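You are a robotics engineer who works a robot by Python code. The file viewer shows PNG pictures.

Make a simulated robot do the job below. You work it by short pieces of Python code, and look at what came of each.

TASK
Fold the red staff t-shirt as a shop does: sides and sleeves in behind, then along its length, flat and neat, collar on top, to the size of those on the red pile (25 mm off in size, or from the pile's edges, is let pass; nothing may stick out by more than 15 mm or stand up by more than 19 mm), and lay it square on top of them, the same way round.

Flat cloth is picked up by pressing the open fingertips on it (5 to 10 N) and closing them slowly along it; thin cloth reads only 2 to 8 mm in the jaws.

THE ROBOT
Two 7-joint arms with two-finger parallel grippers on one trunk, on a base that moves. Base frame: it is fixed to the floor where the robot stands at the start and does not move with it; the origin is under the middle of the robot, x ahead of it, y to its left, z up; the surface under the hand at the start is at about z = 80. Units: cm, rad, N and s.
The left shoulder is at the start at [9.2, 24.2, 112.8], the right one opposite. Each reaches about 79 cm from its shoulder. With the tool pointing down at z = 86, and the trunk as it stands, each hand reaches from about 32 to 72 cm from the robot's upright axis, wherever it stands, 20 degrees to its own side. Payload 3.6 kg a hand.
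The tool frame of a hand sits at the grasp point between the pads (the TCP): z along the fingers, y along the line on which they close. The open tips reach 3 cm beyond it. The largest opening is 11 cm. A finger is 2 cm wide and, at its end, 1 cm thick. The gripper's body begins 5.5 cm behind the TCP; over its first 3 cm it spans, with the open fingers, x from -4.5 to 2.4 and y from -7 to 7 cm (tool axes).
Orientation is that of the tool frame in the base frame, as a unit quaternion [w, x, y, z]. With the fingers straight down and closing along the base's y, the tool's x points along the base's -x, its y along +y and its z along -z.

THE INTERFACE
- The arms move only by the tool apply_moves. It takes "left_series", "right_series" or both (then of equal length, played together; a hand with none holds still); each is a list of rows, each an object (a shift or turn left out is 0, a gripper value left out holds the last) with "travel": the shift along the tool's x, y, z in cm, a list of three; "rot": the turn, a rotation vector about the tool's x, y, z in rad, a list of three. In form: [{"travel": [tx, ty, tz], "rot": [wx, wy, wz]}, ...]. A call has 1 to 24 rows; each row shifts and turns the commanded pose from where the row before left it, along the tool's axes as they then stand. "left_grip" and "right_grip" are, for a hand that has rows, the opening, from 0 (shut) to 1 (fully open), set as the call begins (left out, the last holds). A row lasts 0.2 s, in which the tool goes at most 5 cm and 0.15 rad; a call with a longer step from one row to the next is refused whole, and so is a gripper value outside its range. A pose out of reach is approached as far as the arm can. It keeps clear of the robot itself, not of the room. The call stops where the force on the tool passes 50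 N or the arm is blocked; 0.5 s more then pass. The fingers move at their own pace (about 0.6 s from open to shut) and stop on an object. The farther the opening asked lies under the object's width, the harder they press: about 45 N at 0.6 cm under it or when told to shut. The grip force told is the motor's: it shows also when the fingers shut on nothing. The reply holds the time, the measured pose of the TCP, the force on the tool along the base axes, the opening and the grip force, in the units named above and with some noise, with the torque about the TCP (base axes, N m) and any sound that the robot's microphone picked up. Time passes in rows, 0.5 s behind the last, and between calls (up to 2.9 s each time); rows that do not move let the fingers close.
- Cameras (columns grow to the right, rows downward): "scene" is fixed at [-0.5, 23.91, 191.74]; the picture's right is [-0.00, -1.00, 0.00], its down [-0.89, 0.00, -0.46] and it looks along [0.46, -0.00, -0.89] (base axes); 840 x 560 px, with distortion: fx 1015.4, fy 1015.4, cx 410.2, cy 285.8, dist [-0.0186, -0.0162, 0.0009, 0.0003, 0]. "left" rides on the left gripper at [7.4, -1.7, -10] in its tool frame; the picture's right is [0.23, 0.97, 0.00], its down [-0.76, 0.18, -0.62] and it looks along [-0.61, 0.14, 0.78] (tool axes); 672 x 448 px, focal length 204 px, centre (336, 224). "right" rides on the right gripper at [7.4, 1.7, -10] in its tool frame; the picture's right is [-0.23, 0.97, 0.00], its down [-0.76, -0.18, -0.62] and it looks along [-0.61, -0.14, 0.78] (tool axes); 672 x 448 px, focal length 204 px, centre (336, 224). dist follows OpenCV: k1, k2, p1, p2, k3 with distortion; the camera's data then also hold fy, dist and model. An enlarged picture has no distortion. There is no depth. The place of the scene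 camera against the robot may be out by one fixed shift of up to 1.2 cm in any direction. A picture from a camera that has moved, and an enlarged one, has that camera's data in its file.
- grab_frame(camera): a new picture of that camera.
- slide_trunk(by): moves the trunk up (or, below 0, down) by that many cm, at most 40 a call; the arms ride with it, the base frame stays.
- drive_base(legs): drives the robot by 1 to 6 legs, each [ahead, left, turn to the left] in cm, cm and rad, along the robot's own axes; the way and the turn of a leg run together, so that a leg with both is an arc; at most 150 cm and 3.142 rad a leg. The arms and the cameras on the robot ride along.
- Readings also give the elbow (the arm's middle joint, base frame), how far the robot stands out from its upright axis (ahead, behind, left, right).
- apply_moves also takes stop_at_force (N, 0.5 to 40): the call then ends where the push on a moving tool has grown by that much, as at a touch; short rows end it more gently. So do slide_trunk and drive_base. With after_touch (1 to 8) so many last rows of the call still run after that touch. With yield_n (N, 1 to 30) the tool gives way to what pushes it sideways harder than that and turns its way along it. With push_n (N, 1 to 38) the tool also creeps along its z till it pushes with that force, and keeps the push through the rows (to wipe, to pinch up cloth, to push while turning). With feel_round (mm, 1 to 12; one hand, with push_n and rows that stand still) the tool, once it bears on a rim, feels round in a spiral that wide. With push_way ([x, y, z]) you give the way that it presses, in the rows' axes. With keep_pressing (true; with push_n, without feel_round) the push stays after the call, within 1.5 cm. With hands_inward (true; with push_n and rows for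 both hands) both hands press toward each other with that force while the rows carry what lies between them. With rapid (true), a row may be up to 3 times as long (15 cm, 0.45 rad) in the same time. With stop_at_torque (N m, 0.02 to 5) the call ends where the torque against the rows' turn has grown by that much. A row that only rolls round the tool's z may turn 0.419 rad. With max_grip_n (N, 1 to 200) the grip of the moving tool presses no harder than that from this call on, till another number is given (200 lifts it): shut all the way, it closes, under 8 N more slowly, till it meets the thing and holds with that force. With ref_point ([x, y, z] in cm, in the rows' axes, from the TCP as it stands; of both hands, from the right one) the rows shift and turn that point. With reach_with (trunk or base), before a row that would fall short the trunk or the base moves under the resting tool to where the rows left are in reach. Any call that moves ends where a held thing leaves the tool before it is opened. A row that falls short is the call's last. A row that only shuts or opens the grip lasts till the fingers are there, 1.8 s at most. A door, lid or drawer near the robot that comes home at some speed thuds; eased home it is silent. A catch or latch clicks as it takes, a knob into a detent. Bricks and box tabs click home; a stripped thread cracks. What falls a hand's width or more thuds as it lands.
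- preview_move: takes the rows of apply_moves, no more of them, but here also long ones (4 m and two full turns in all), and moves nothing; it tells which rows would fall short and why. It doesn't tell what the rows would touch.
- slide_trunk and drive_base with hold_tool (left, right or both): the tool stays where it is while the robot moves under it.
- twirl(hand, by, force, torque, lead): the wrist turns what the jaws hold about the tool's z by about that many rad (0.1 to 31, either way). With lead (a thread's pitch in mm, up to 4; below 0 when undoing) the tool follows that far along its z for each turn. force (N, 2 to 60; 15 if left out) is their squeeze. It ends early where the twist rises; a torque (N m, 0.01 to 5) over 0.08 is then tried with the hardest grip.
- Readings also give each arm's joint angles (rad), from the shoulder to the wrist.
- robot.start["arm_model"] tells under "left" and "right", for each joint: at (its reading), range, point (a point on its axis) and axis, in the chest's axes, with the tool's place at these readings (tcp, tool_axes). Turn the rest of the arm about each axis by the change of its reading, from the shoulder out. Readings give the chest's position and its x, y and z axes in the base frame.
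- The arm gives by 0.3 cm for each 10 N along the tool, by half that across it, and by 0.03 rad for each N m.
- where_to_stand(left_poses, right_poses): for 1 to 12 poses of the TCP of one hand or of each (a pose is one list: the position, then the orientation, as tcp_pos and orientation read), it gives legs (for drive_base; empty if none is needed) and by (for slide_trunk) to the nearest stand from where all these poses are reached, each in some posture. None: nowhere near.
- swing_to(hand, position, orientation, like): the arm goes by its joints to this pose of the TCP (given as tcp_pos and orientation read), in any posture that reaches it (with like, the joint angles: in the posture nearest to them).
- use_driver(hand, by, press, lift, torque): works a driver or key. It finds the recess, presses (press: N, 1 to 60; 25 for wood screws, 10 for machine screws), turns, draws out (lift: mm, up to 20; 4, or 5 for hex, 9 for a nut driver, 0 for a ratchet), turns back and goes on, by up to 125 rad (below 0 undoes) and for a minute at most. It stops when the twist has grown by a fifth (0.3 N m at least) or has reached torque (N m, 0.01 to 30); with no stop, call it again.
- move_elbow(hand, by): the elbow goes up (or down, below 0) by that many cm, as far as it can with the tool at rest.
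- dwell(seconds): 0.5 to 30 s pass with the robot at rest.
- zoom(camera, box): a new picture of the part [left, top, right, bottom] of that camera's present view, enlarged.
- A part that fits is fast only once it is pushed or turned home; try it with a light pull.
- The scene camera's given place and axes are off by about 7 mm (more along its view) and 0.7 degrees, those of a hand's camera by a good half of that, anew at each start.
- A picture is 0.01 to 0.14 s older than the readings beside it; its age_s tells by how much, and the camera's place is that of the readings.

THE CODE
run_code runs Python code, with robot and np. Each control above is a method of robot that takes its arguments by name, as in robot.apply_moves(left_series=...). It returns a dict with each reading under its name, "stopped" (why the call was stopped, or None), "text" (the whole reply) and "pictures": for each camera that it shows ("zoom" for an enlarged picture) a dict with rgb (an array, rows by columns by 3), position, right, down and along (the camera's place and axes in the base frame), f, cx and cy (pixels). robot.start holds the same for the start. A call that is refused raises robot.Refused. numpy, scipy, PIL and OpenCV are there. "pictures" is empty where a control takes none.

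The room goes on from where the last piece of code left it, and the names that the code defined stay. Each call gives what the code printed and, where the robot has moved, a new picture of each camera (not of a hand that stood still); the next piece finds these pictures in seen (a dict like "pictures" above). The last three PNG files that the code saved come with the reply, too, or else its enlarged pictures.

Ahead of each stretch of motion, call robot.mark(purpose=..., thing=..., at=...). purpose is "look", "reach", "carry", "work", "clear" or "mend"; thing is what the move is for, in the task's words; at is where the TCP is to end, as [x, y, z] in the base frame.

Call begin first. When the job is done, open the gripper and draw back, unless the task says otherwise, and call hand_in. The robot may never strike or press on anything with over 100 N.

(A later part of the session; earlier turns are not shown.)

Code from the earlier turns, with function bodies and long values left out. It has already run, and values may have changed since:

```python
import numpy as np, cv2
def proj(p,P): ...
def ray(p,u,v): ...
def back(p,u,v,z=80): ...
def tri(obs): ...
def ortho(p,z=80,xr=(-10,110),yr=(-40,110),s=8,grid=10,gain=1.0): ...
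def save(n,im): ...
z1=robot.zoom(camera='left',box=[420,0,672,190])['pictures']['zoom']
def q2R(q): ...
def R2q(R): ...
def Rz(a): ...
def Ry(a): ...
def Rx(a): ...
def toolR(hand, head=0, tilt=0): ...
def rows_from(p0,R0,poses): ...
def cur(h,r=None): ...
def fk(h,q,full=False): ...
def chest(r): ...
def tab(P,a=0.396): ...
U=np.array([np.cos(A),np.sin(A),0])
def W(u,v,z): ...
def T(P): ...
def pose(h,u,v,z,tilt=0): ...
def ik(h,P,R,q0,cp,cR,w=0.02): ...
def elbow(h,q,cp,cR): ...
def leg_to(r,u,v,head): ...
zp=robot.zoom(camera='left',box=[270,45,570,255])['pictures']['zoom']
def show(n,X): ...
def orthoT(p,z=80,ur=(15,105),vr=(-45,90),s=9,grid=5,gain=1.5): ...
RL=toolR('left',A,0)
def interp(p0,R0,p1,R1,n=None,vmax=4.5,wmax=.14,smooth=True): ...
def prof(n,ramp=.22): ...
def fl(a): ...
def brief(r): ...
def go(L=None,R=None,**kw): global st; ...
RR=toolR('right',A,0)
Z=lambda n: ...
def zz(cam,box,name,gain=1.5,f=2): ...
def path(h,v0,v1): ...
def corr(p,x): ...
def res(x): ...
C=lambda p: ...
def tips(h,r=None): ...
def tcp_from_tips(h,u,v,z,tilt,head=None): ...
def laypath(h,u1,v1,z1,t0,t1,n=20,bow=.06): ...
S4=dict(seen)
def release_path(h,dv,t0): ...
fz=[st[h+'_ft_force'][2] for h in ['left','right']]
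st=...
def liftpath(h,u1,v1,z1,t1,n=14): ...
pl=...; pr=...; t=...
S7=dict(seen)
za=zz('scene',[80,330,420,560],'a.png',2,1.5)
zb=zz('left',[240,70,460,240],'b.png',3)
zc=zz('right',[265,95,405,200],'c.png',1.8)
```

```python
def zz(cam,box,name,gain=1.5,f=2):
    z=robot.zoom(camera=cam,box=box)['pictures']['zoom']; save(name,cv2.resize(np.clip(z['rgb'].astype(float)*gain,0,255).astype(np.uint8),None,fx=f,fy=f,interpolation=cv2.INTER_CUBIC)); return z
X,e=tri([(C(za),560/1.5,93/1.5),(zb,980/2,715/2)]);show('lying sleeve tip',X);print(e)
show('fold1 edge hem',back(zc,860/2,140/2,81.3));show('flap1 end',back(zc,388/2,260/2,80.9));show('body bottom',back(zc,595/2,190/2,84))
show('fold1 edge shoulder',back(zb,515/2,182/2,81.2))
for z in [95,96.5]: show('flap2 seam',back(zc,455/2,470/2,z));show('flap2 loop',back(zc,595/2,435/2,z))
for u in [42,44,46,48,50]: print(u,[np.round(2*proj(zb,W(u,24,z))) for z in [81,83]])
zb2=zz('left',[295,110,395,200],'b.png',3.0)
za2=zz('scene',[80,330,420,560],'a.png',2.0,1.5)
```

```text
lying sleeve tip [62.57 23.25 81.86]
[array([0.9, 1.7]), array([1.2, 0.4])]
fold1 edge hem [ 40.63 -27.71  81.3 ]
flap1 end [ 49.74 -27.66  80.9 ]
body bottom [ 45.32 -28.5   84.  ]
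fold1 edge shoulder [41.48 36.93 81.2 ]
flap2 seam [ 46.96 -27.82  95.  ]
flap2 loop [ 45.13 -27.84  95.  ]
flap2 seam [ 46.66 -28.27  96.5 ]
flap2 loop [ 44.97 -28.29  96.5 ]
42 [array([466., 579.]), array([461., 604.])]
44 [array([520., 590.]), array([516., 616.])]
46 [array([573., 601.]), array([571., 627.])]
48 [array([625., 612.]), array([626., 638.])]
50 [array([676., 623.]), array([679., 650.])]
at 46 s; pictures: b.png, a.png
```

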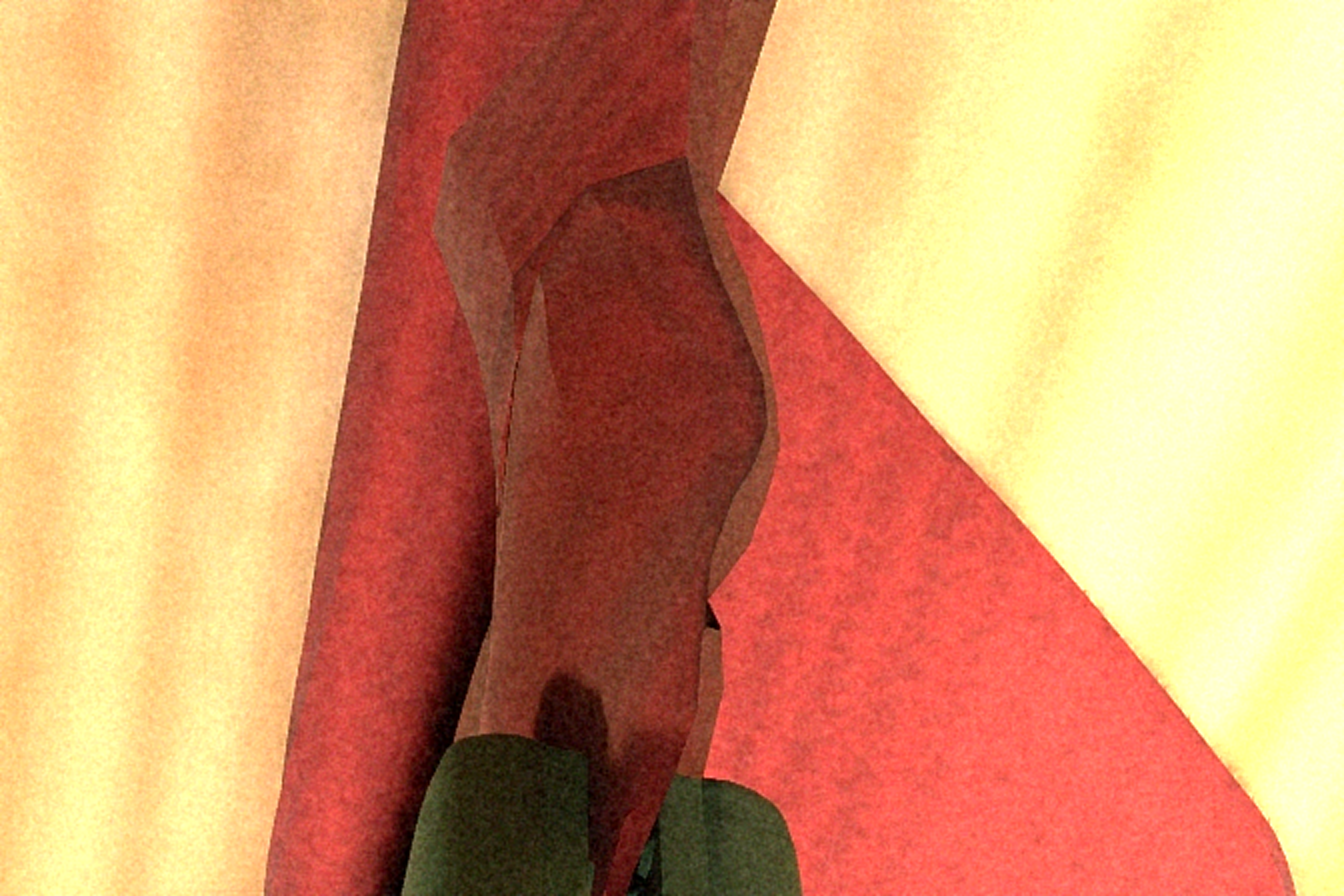

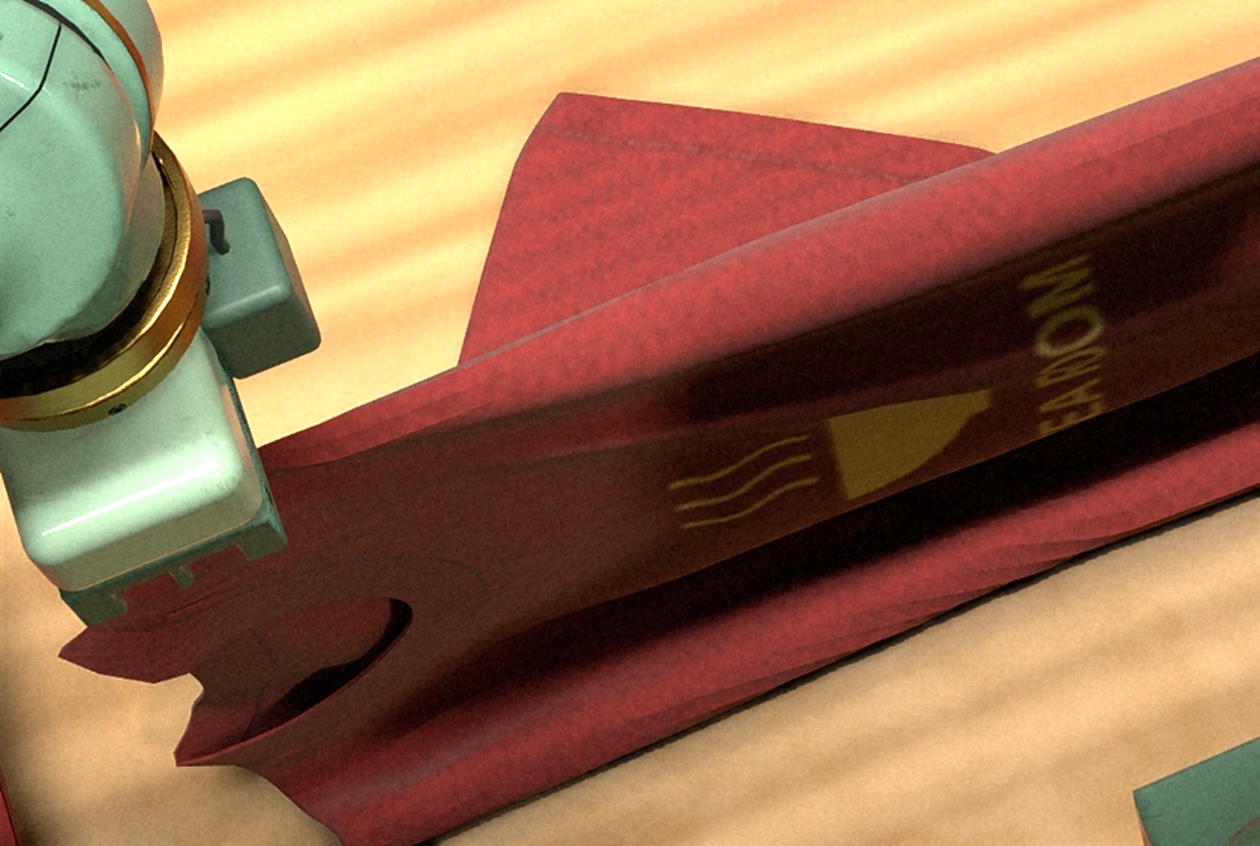

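```python
for t1 in [0,.08,.15]:
    pl=interp(*cur('left',st),*tcp_from_tips('left',43.6,35.4,106.4,t1),n=3);pr=interp(*cur('right',st),*tcp_from_tips('right',43.2,-27.2,106.0,t1),n=3)
    t=robot.preview_move(left_series=rows_from(*cur('left',st),pl),right_series=rows_from(*cur('right',st),pr))['text'];print(t1,t)
    if t.startswith('every'): break
if t.startswith('every'):
    robot.mark(purpose='work',thing='red staff t-shirt (fold far side and sleeve in behind)',at=fl(pl[-1][0]))
    go(pl,pr)
    zb2=zz('left',[285,90,405,200],'b.png',3.0);zc=zz('right',[265,95,405,200],'c.png',1.8)
```

```text
0 every row is in reach
left uvz [ 43.57  35.4  109.33] zaxis [-0.006  0.001 -1.   ] xaxis [-0.     1.     0.001] F [ 0.6 -0.8 -0.5] w 0.35 g 27.8 q [ 2.83  1.28 -2.11  2.31  2.86 -2.17  0.19]
right uvz [ 43.18 -27.17 108.99] zaxis [ 0.003  0.002 -1.   ] xaxis [-0.002 -1.    -0.002] F [-0.   1.5  0. ] w 0.35 g 27.9 q [ 2.8   1.31 -2.08  2.33  2.86 -2.2   0.2 ]
t 47.5 stopped None chest [ 17.3   4.4 113.3] base [7.71, 8.13, 0.402]
["left joints allow a turn about the tool's z of: [3.142, -2.793]", "right joints allow a turn about the tool's z of: [2.793, -3.142]"]
at 48 s; pictures: scene, right, left, b.png, c.png
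```

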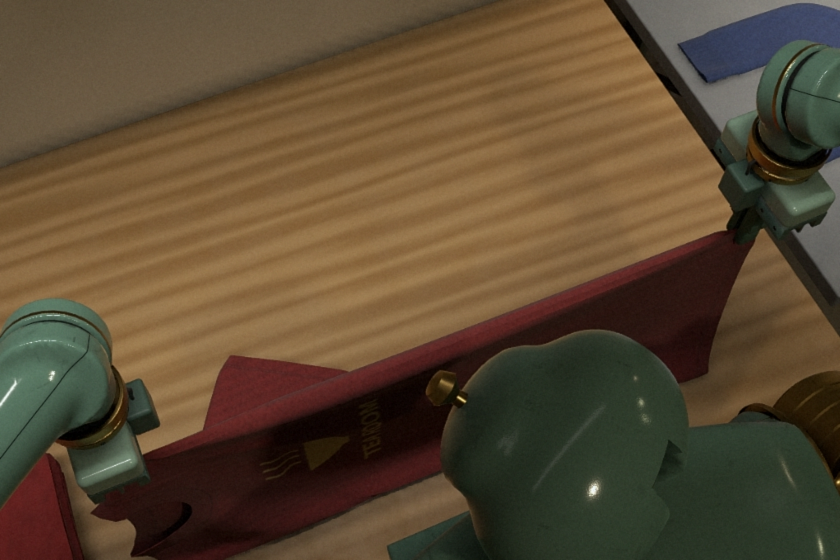

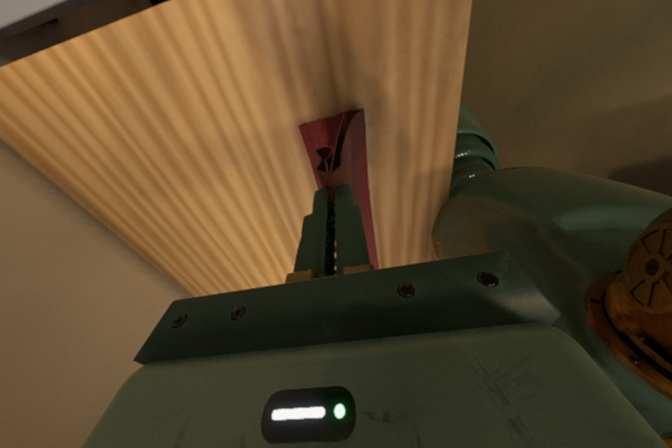

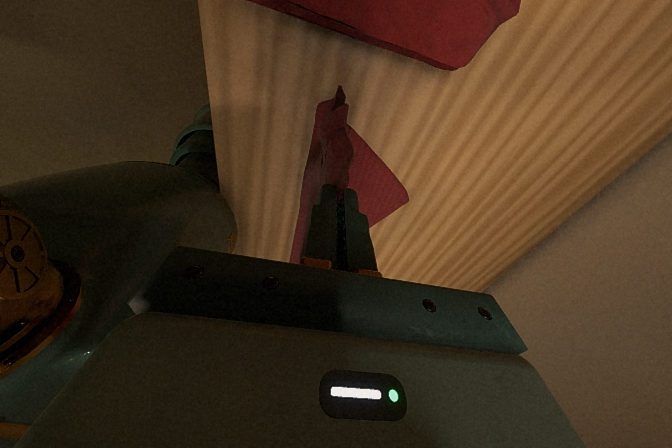

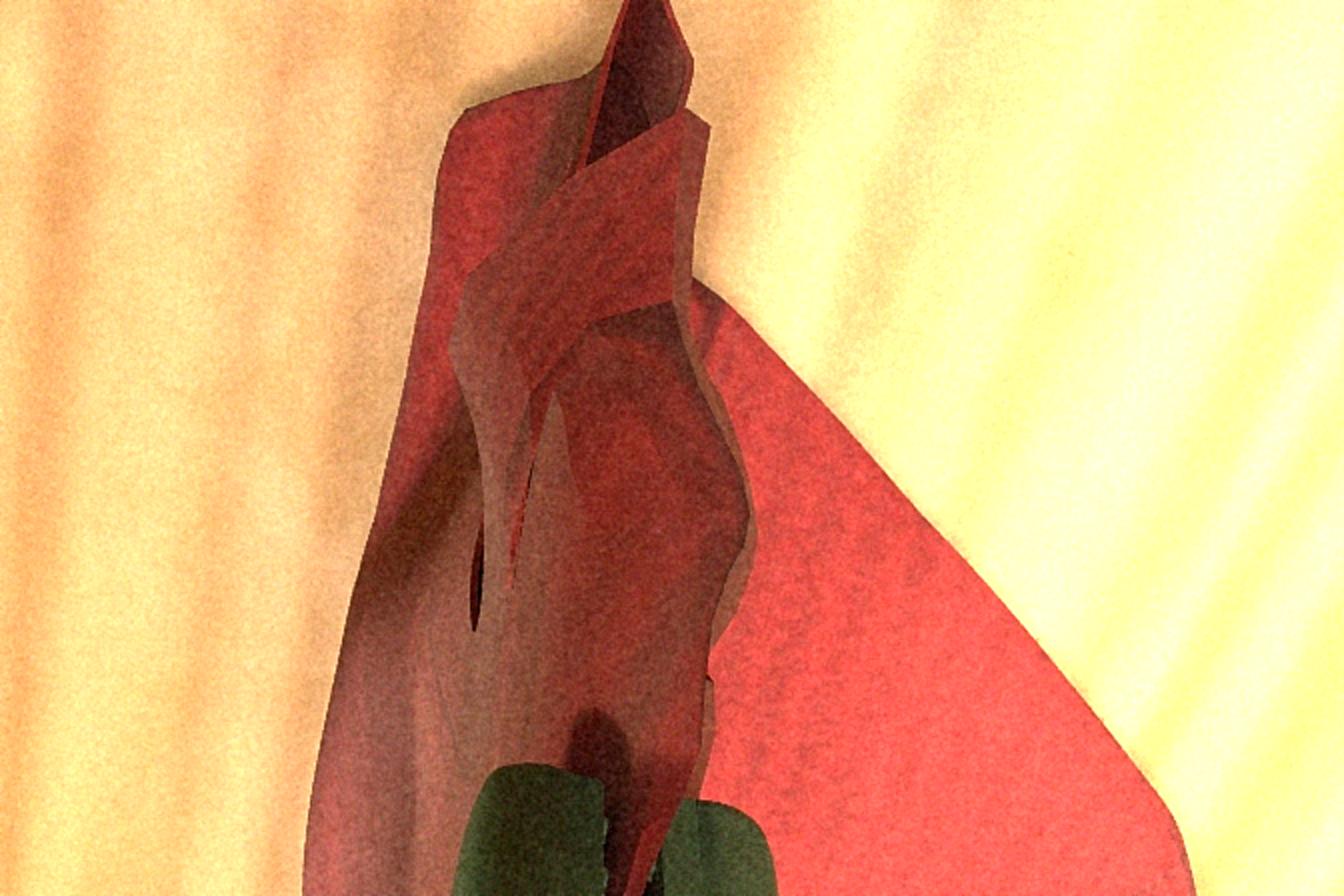

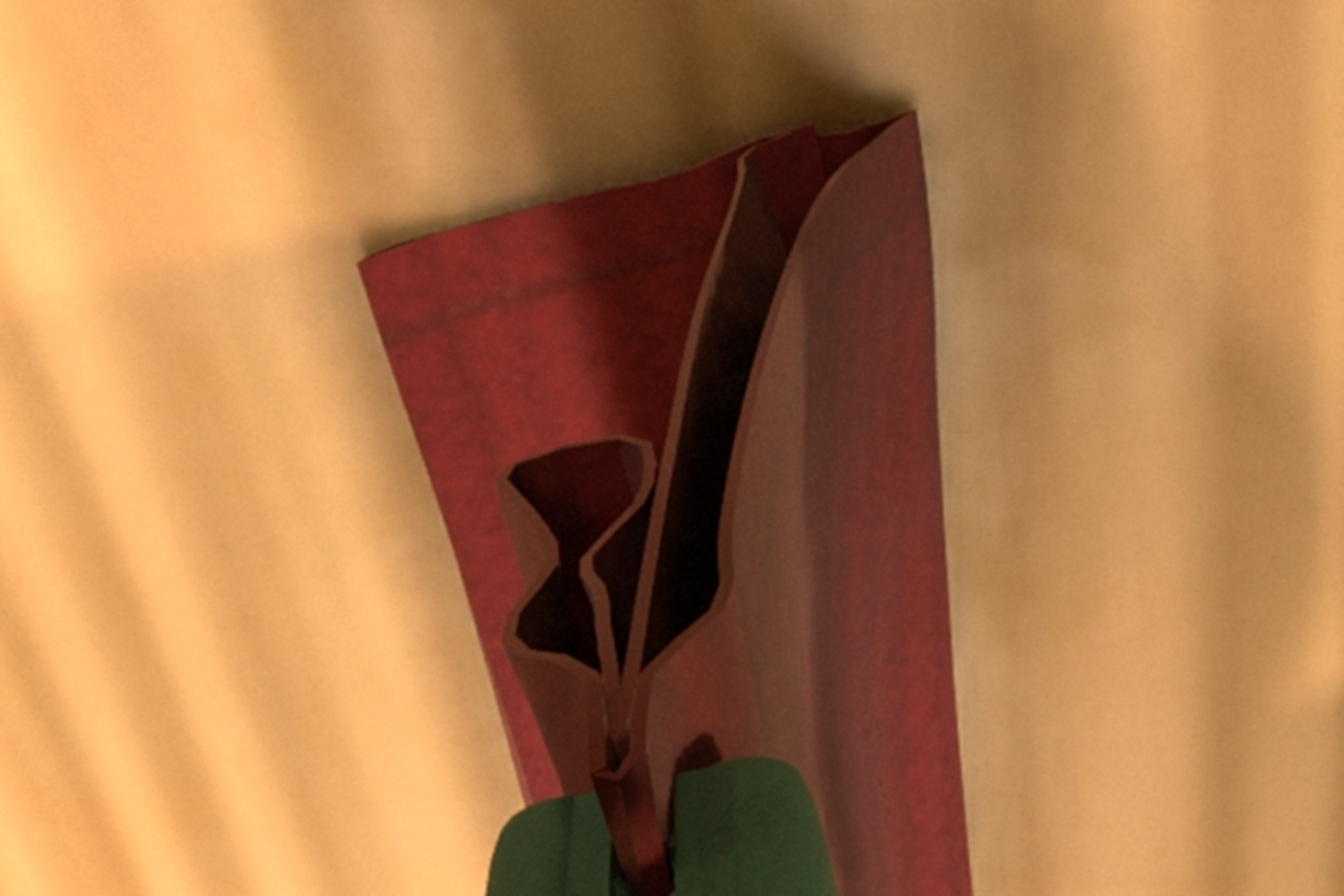

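```python
from scipy.interpolate import PchipInterpolator
def curve(wp,n,ramp=.15):
    wp=np.array(wp,float); d=np.r_[0,np.cumsum(np.linalg.norm(np.diff(wp[:,:3],axis=0),axis=1))]
    return PchipInterpolator(d/d[-1],wp)(prof(n,ramp))
def lay2(h,v1,uend,tl):
    a=tips(h); z0=80.5
    wp=[(a[0],a[1],a[2],0),(49.6,v1,z0+21.3,0),(54.5,v1,z0+15.8,-.03),(58.9,v1,z0+10.4,-.1),(62.6,v1,z0+7.4,tl*.55),(66.2,v1,z0+4.2,tl*.8),(uend,v1,z0+1.35,tl)]
    return [tcp_from_tips(h,*w) for w in curve(wp,21)]
for uend,tl in [(69.7,-.38),(69.7,-.33),(69.3,-.3)]:
    pl=lay2('left',35.5,uend,tl);pr=lay2('right',-27.25,uend,tl)
    t=robot.preview_move(left_series=rows_from(*cur('left',st),pl),right_series=rows_from(*cur('right',st),pr))['text'];print(uend,tl,t)
    if t.startswith('every'): break
if t.startswith('every'):
    robot.mark(purpose='work',thing='red staff t-shirt (fold far side and sleeve in behind)',at=fl(pl[-1][0]))
    go(pl,pr)
    zc=zz('right',[305,120,465,226],'a.png',1.6);zb=zz('left',[200,90,380,220],'b.png',2.5)
```

```text
69.7 -0.38 every row is in reach
left uvz [70.93 35.56 84.75] zaxis [-0.367 -0.005 -0.93 ] xaxis [-0.002  1.    -0.004] F [ 0.  -1.5  0.1] w 0.35 g 27.6 q [ 1.66  0.32 -1.9   0.44  2.62 -2.1  -0.76]
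right uvz [ 70.77 -27.33  84.63] zaxis [-0.373 -0.001 -0.928] xaxis [-0.001 -1.     0.002] F [-0.4  1.5  0.2] w 0.35 g 28.0 q [ 1.66  0.29 -1.93  0.37  2.65 -2.11 -0.79]
t 53.6 stopped None chest [ 17.3   4.4 113.3] base [7.71, 8.13, 0.402]
["left joints allow a turn about the tool's z of: [2.269, -3.84]", "right joints allow a turn about the tool's z of: [3.84, -2.269]"]
at 54 s; pictures: scene, right, left, a.png, b.png
```

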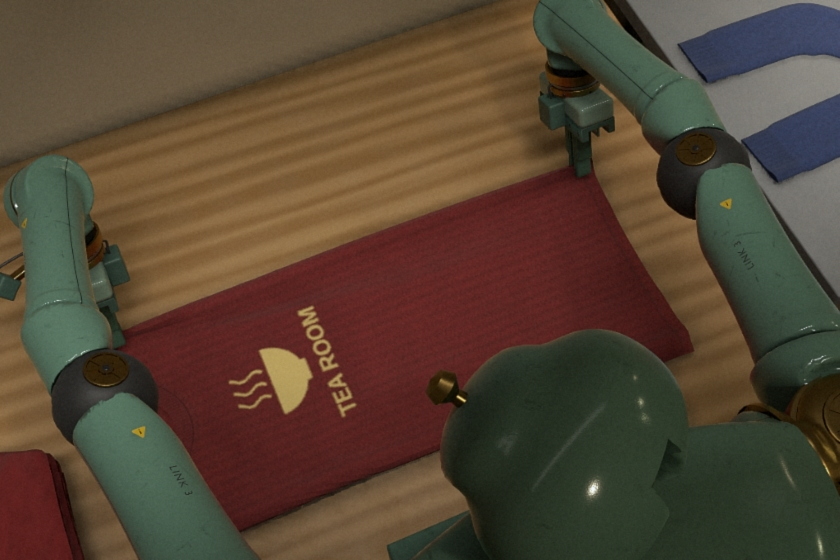

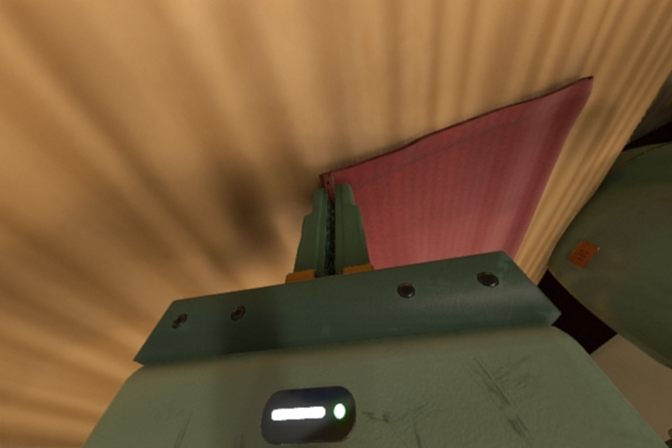

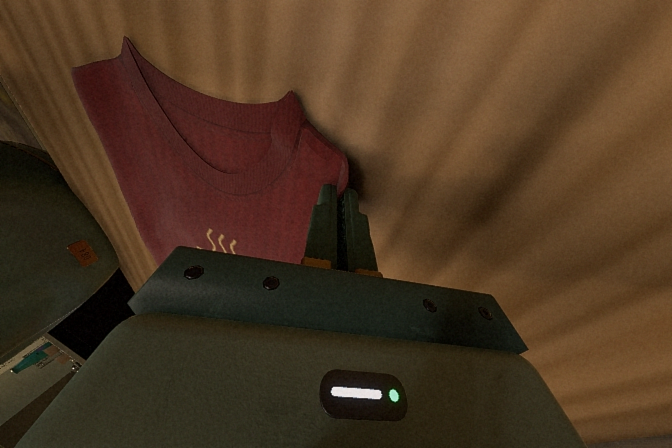

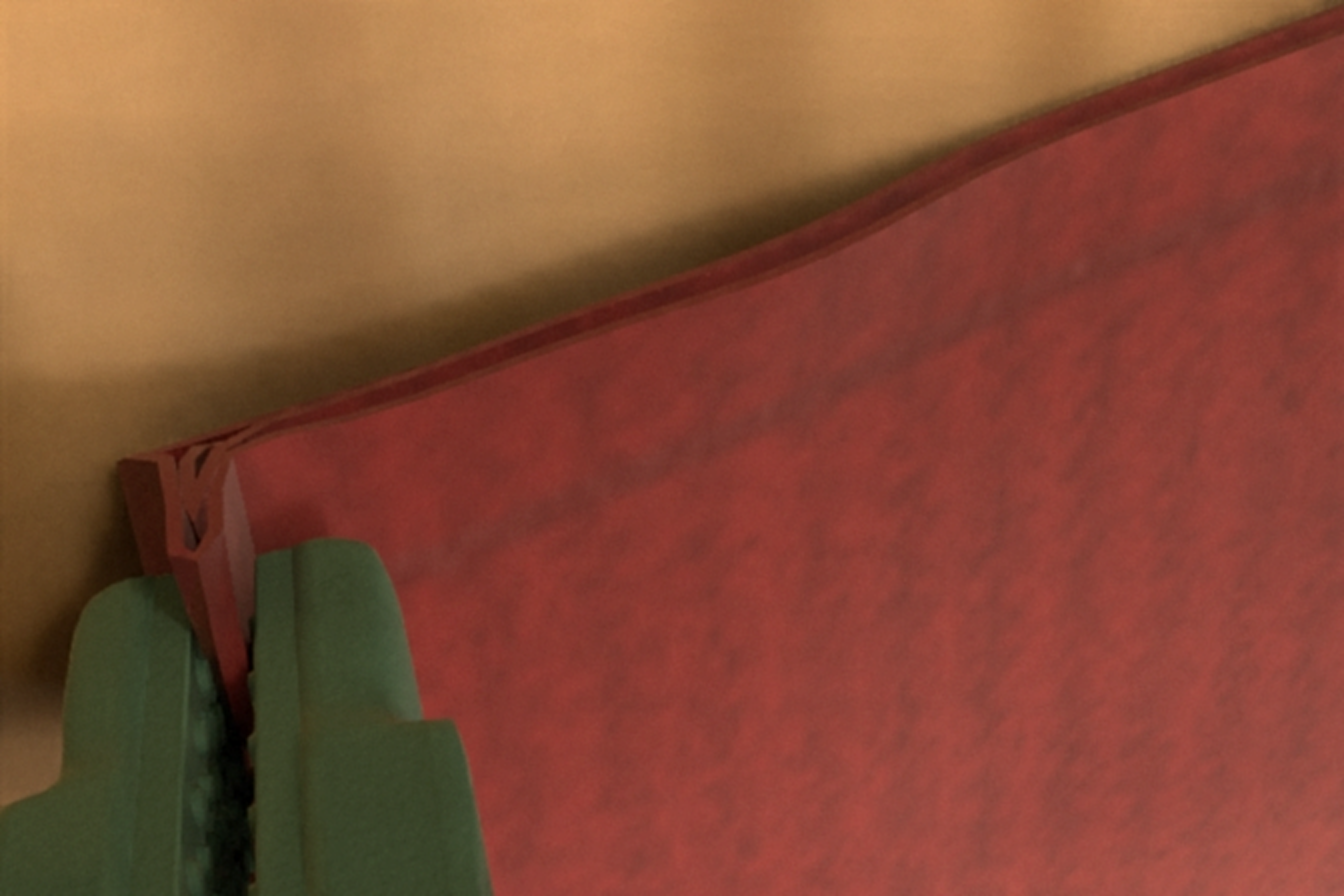

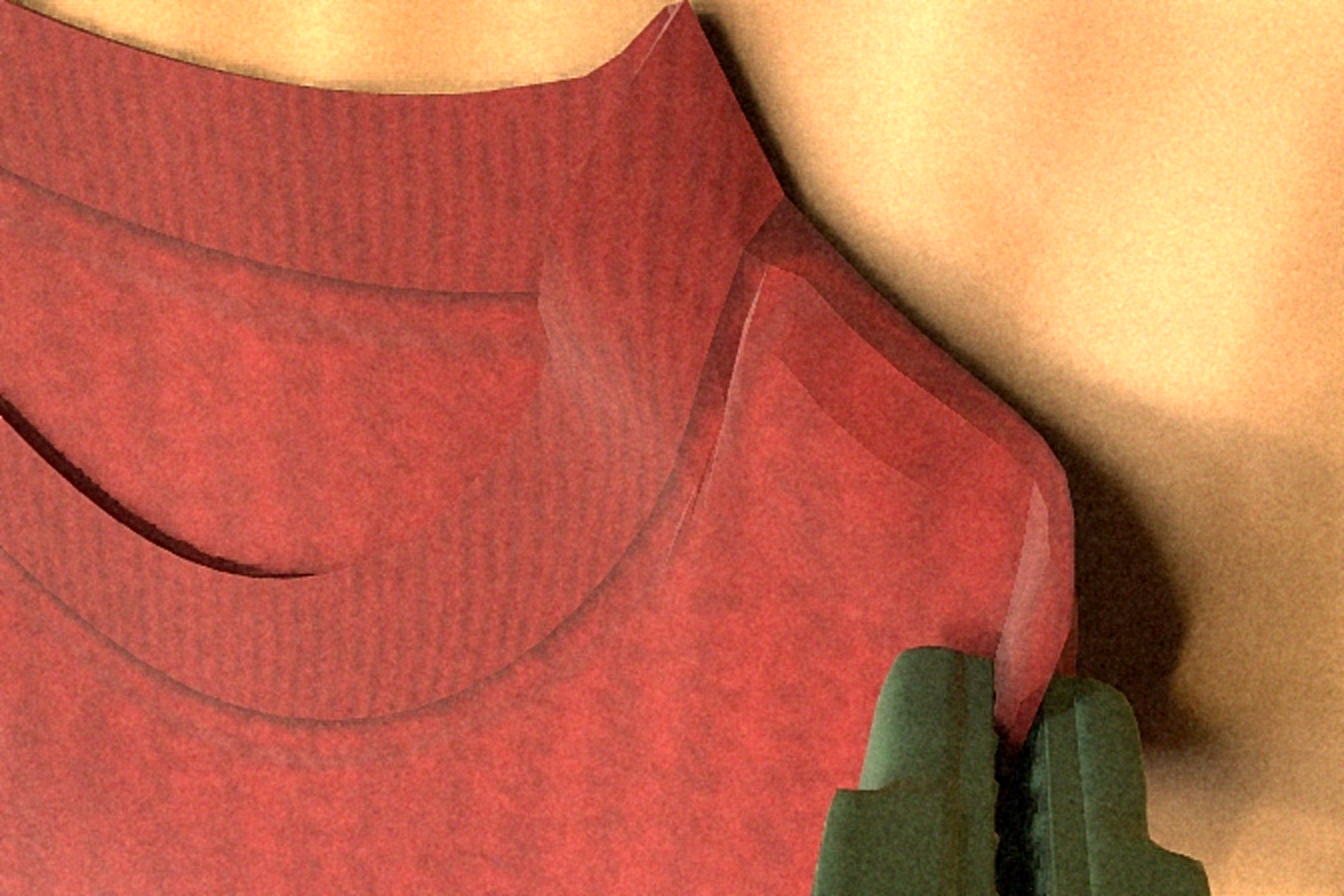

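```python
S8=dict(seen)
for z in [81.0,81.4]:
    show('near corner shoulder',back(S8['left'],72,68,z));show('near corner hem',back(S8['right'],593,77,z))
show('collar near',back(S8['left'],125,36,80.8));show('collar far',back(S8['left'],292,90,81.3))
print(tips('left'),tips('right'))
save('c.png',orthoT(C(S8['scene']),z=81.1,ur=(30,85),vr=(-40,50),s=14,gain=1.8))
```

```text
near corner shoulder [41.29 36.68 81.  ]
near corner hem [ 41.78 -27.8   81.  ]
near corner shoulder [42.21 36.86 81.4 ]
near corner hem [ 42.7 -28.   81.4]
collar near [49.93 40.66 80.8 ]
collar far [65.09 40.84 81.3 ]
[69.82858317 35.54780205 81.95911443] [ 69.65069701 -27.33856785  81.84644737]
at 54 s; pictures: c.png
```

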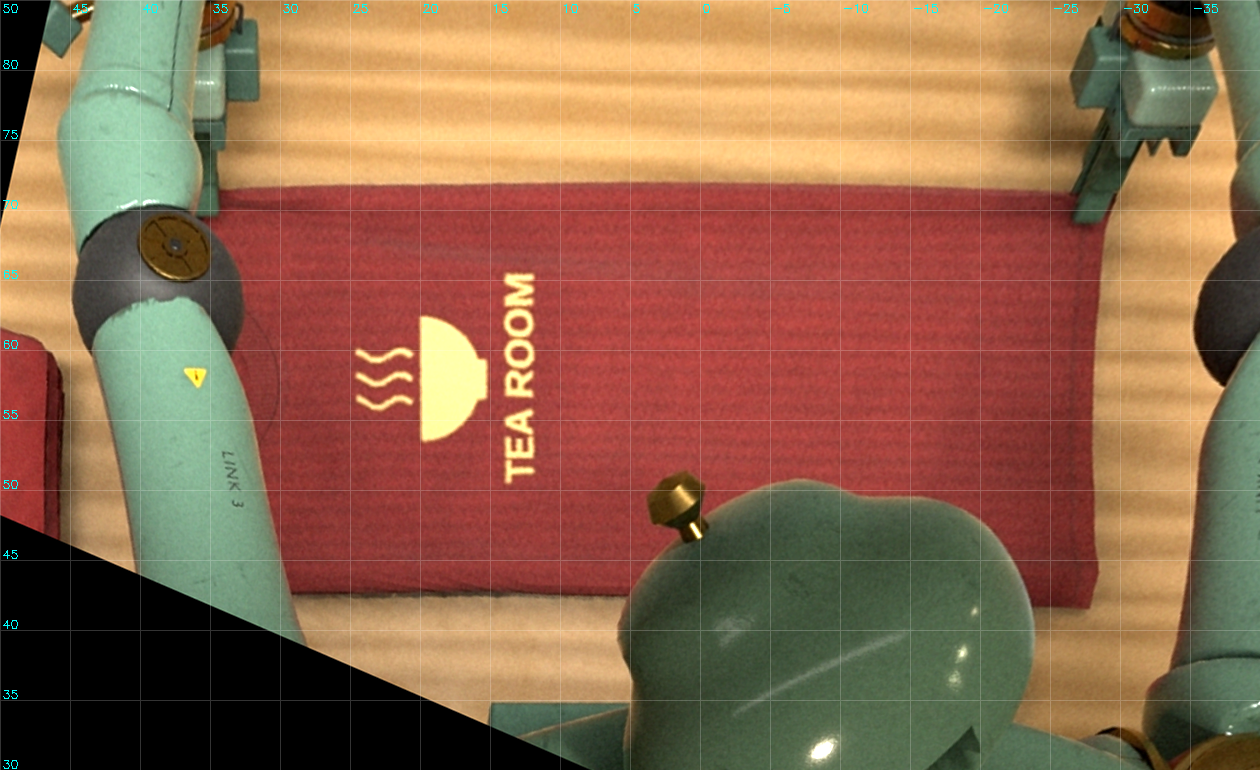

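```python
def redmask(im):
    f=im.astype(float)+1; return (f[...,1]/f[...,0]<0.5)
def outline_v(p,z,us,vr,s=20):
    im=orthoT(p,z=z,ur=(min(us)-1,max(us)+1),vr=vr,s=s,grid=0,gain=1.0); im=cv2.GaussianBlur(im,(5,5),1)
    m=redmask(im)&(im.sum(-1)>30); out=[]
    for u in us:
        r=int((max(us)+1-u)*s); idx=np.where(m[r])[0]
        out.append((round(vr[1]-idx[0]/s,2),round(vr[1]-(idx[-1]+1)/s,2)) if len(idx) else None)
    return out
for z in [84,85,86]:
    print(z,'L0',outline_v(z1,z,[48,51,54,57],(55,85)))
    print(z,'L1',outline_v(zp,z,[30,36,42,48,51],(44,85)))
for z in [84,85,86]:
    ims=[orthoT(p,z=z,ur=(33,65),vr=(42,80),s=12,gain=2.0) for p in [z1,zp,S7['left']]]
    save(f'z{z}.png',np.hstack(ims))
print(np.round(T(z1['position']),1),np.round(T(zp['position']),1),np.round(T(S7['left']['position']),1),np.round(T(S4['left']['position']),1))
```

```text
84 L0 [(np.float64(75.9), np.float64(55.0)), (np.float64(75.95), np.float64(55.0)), (np.float64(75.9), np.float64(55.0)), (np.float64(75.65), np.float64(55.0))]
84 L1 [(np.float64(75.25), np.float64(46.1)), (np.float64(74.8), np.float64(45.95)), (np.float64(74.75), np.float64(45.8)), (np.float64(74.95), np.float64(45.65)), (np.float64(75.0), np.float64(45.65))]
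85 L0 [(np.float64(74.65), np.float64(55.0)), (np.float64(74.65), np.float64(55.0)), (np.float64(74.65), np.float64(55.0)), (np.float64(74.4), np.float64(55.0))]
85 L1 [(np.float64(74.45), np.float64(46.0)), (np.float64(73.95), np.float64(45.85)), (np.float64(73.95), np.float64(45.75)), (np.float64(74.2), np.float64(45.6)), (np.float64(74.2), np.float64(45.55))]
86 L0 [(np.float64(73.4), np.float64(55.0)), (np.float64(73.4), np.float64(55.0)), (np.float64(73.35), np.float64(55.0)), (np.float64(72.9), np.float64(55.0))]
86 L1 [(np.float64(73.65), np.float64(45.95)), (np.float64(73.1), np.float64(45.8)), (np.float64(73.15), np.float64(45.65)), (np.float64(73.4), np.float64(45.55)), (np.float64(73.4), np.float64(45.5))]
[ 37.9  26.7 123.2] [ 27.3  43.8 123.1] [ 42.9  42.4 117.3] [35.3 42.6 92.8]
at 54 s; pictures: z84.png, z85.png, z86.png
```

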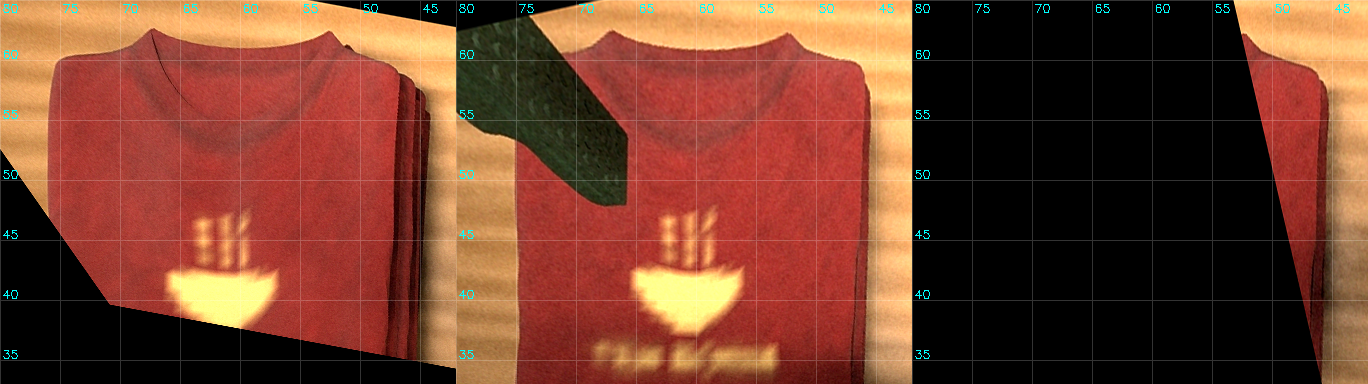

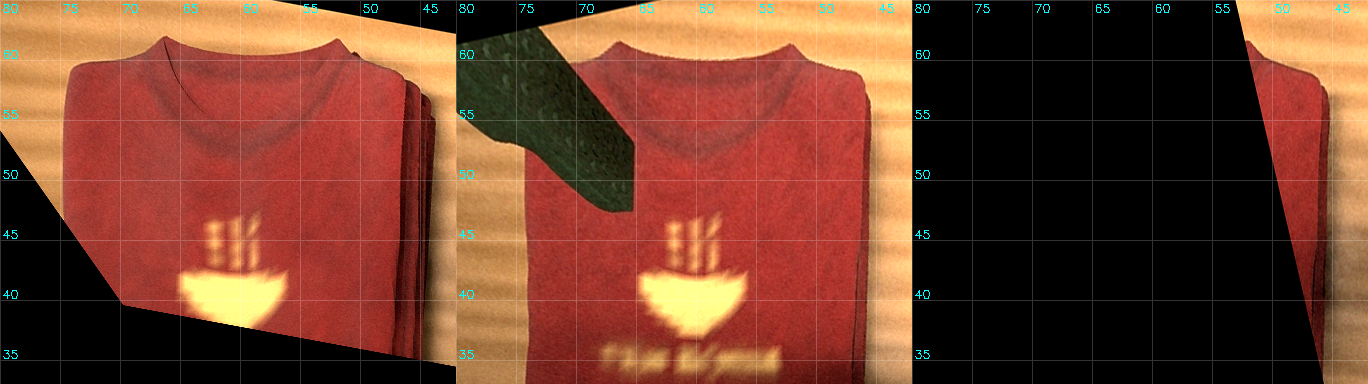

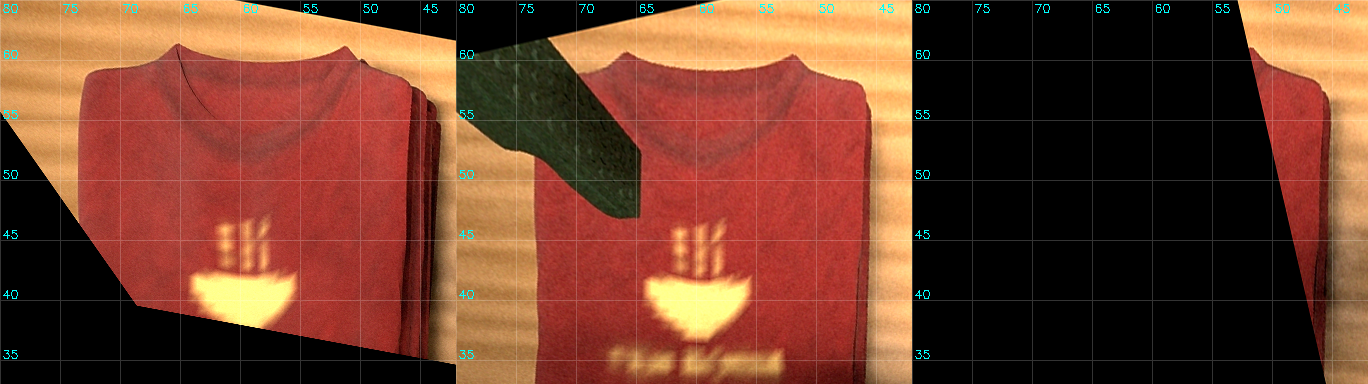

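```python
def relift(h,v1,ut,t1):
    a=tips(h); z0=80.5
    wp=[(a[0],a[1],a[2],-.37),(62,v1,z0+8.5,-.2),(52,v1,z0+18.3,0),(45.3,v1,z0+24.6,t1*.6),(ut,v1,z0+27.4,t1)]
    return [tcp_from_tips(h,*w) for w in curve(wp,16,.2)]
for t1 in [0,.08,.15,.22]:
    pl=relift('left',35.5,41.7,t1);pr=relift('right',-27.25,40.2,t1)
    t=robot.preview_move(left_series=rows_from(*cur('left',st),pl),right_series=rows_from(*cur('right',st),pr))['text'];print(t1,t)
    if t.startswith('every'): break
if t.startswith('every'):
    robot.mark(purpose='mend',thing='red staff t-shirt (side folds too wide)',at=fl(pl[-1][0]))
    go(pl,pr)
    zb2=zz('left',[270,75,440,225],'b.png',2.6);zc=zz('right',[265,95,405,200],'c.png',1.8)
```

```text
0 left hand would fall short: row 15, 16 (row 15: joint 1, 5 at its end (1 is at the shoulder); short by 1.5 cm and 0.0 rad; another posture of the arm reaches the last pose; with reach_with the robot looks for a place from which the rows are in reach)
right hand would fall short: row 14, 15, 16 (row 14: joint 1, 5 at its end (1 is at the shoulder); short by 1.1 cm and 0.0 rad; another posture of the arm reaches the last pose; with reach_with the robot looks for a place from which the rows are in reach)
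0.08 left hand would fall short: row 15, 16 (row 15: joint 1, 5 at its end (1 is at the shoulder); short by 0.7 cm and 0.0 rad; another posture of the arm reaches the last pose; with reach_with the robot looks for a place from which the rows are in reach)
right hand would fall short: row 15, 16 (row 15: joint 1, 5 at its end (1 is at the shoulder); short by 1.4 cm and 0.0 rad; another posture of the arm reaches the last pose; with reach_with the robot looks for a place from which the rows are in reach)
0.15 left hand would fall short: row 16 (row 16: joint 1, 5 at its end (1 is at the shoulder); short by 0.4 cm and 0.0 rad; another posture of the arm reaches the last pose; with reach_with the robot looks for a place from which the rows are in reach)
right hand would fall short: row 15, 16 (row 15: joint 1, 5 at its end (1 is at the shoulder); short by 1.1 cm and 0.017 rad; another posture of the arm reaches the last pose; with reach_with the robot looks for a place from which the rows are in reach)
0.22 right hand would fall short: row 15, 16 (row 15: joint 1, 4, 5 at its end (1 is at the shoulder); short by 0.4 cm and 0.0 rad; another posture of the arm reaches the last pose; with reach_with the robot looks for a place from which the rows are in reach)
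at 54 s; pictures: scene
```

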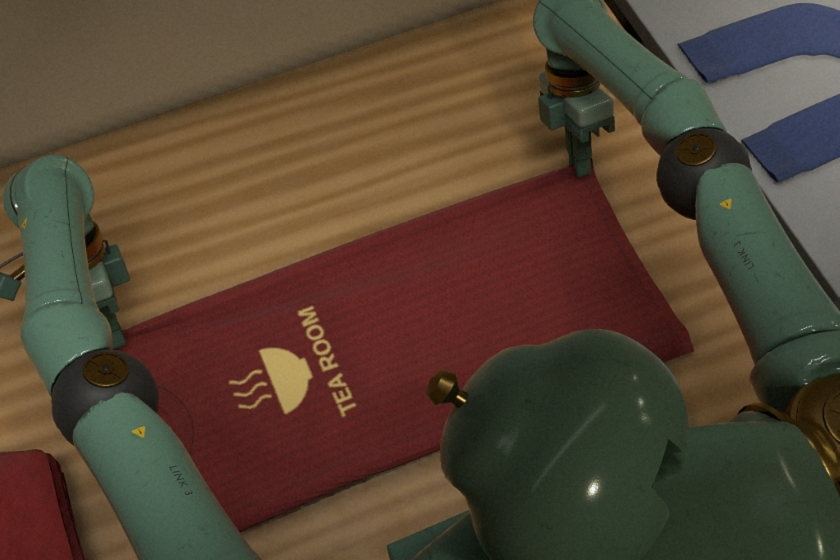

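```python
for t1 in [.05,.12,.2]:
    pl=relift('left',35.5,44.7,t1);pr=relift('right',-27.25,43.2,t1)
    t=robot.preview_move(left_series=rows_from(*cur('left',st),pl),right_series=rows_from(*cur('right',st),pr))['text'];print(t1,t)
    if t.startswith('every'): break
if t.startswith('every'):
    robot.mark(purpose='mend',thing='red staff t-shirt (side folds too wide)',at=fl(pl[-1][0]-3*U))
    go(pl,pr)
    st=robot.drive_base(legs=[[-3,0,0]]);brief(st)
    zb2=zz('left',[270,75,440,225],'b.png',2.6);zc=zz('right',[265,95,405,200],'c.png',1.8)
```

```text
0.05 right hand would fall short: row 16 (row 16: joint 1, 5 at its end (1 is at the shoulder); short by 0.3 cm and 0.0 rad; another posture of the arm reaches the last pose; with reach_with the robot looks for a place from which the rows are in reach)
0.12 every row is in reach
left uvz [ 44.41  35.39 110.89] zaxis [ 0.115  0.007 -0.993] xaxis [0.003 1.    0.007] F [ 0.1 -1.1 -0.7] w 0.35 g 28.0 q [ 2.56  1.32 -1.74  2.33  2.86 -2.28  0.31]
right uvz [ 42.89 -27.25 110.86] zaxis [ 0.118 -0.001 -0.993] xaxis [-0.002 -1.     0.001] F [ 0.2  1.3 -0.3] w 0.35 g 27.8 q [ 2.8   1.35 -1.96  2.36  2.86 -2.24  0.26]
t 57.2 stopped None chest [ 17.3   4.4 113.3] base [7.71, 8.13, 0.402]
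["left joints allow a turn about the tool's z of: [3.316, -2.793]", "right joints allow a turn about the tool's z of: [2.793, -3.142]"]
left uvz [ 41.34  35.38 110.9 ] zaxis [ 0.12   0.003 -0.993] xaxis [0.004 1.    0.003] F [ 0.5 -1.1 -0.6] w 0.35 g 28.1 q [ 2.56  1.32 -1.73  2.33  2.86 -2.28  0.3 ]
right uvz [ 39.81 -27.2  110.84] zaxis [ 0.116 -0.002 -0.993] xaxis [-0.002 -1.     0.002] F [ 0.2  1.4 -0.6] w 0.35 g 27.6 q [ 2.8   1.35 -1.96  2.36  2.86 -2.24  0.26]
t 58.6 stopped None chest [ 14.3   4.4 113.2] base [4.61, 7.22, 0.402]
at 59 s; pictures: scene, right, left, b.png, c.png
```

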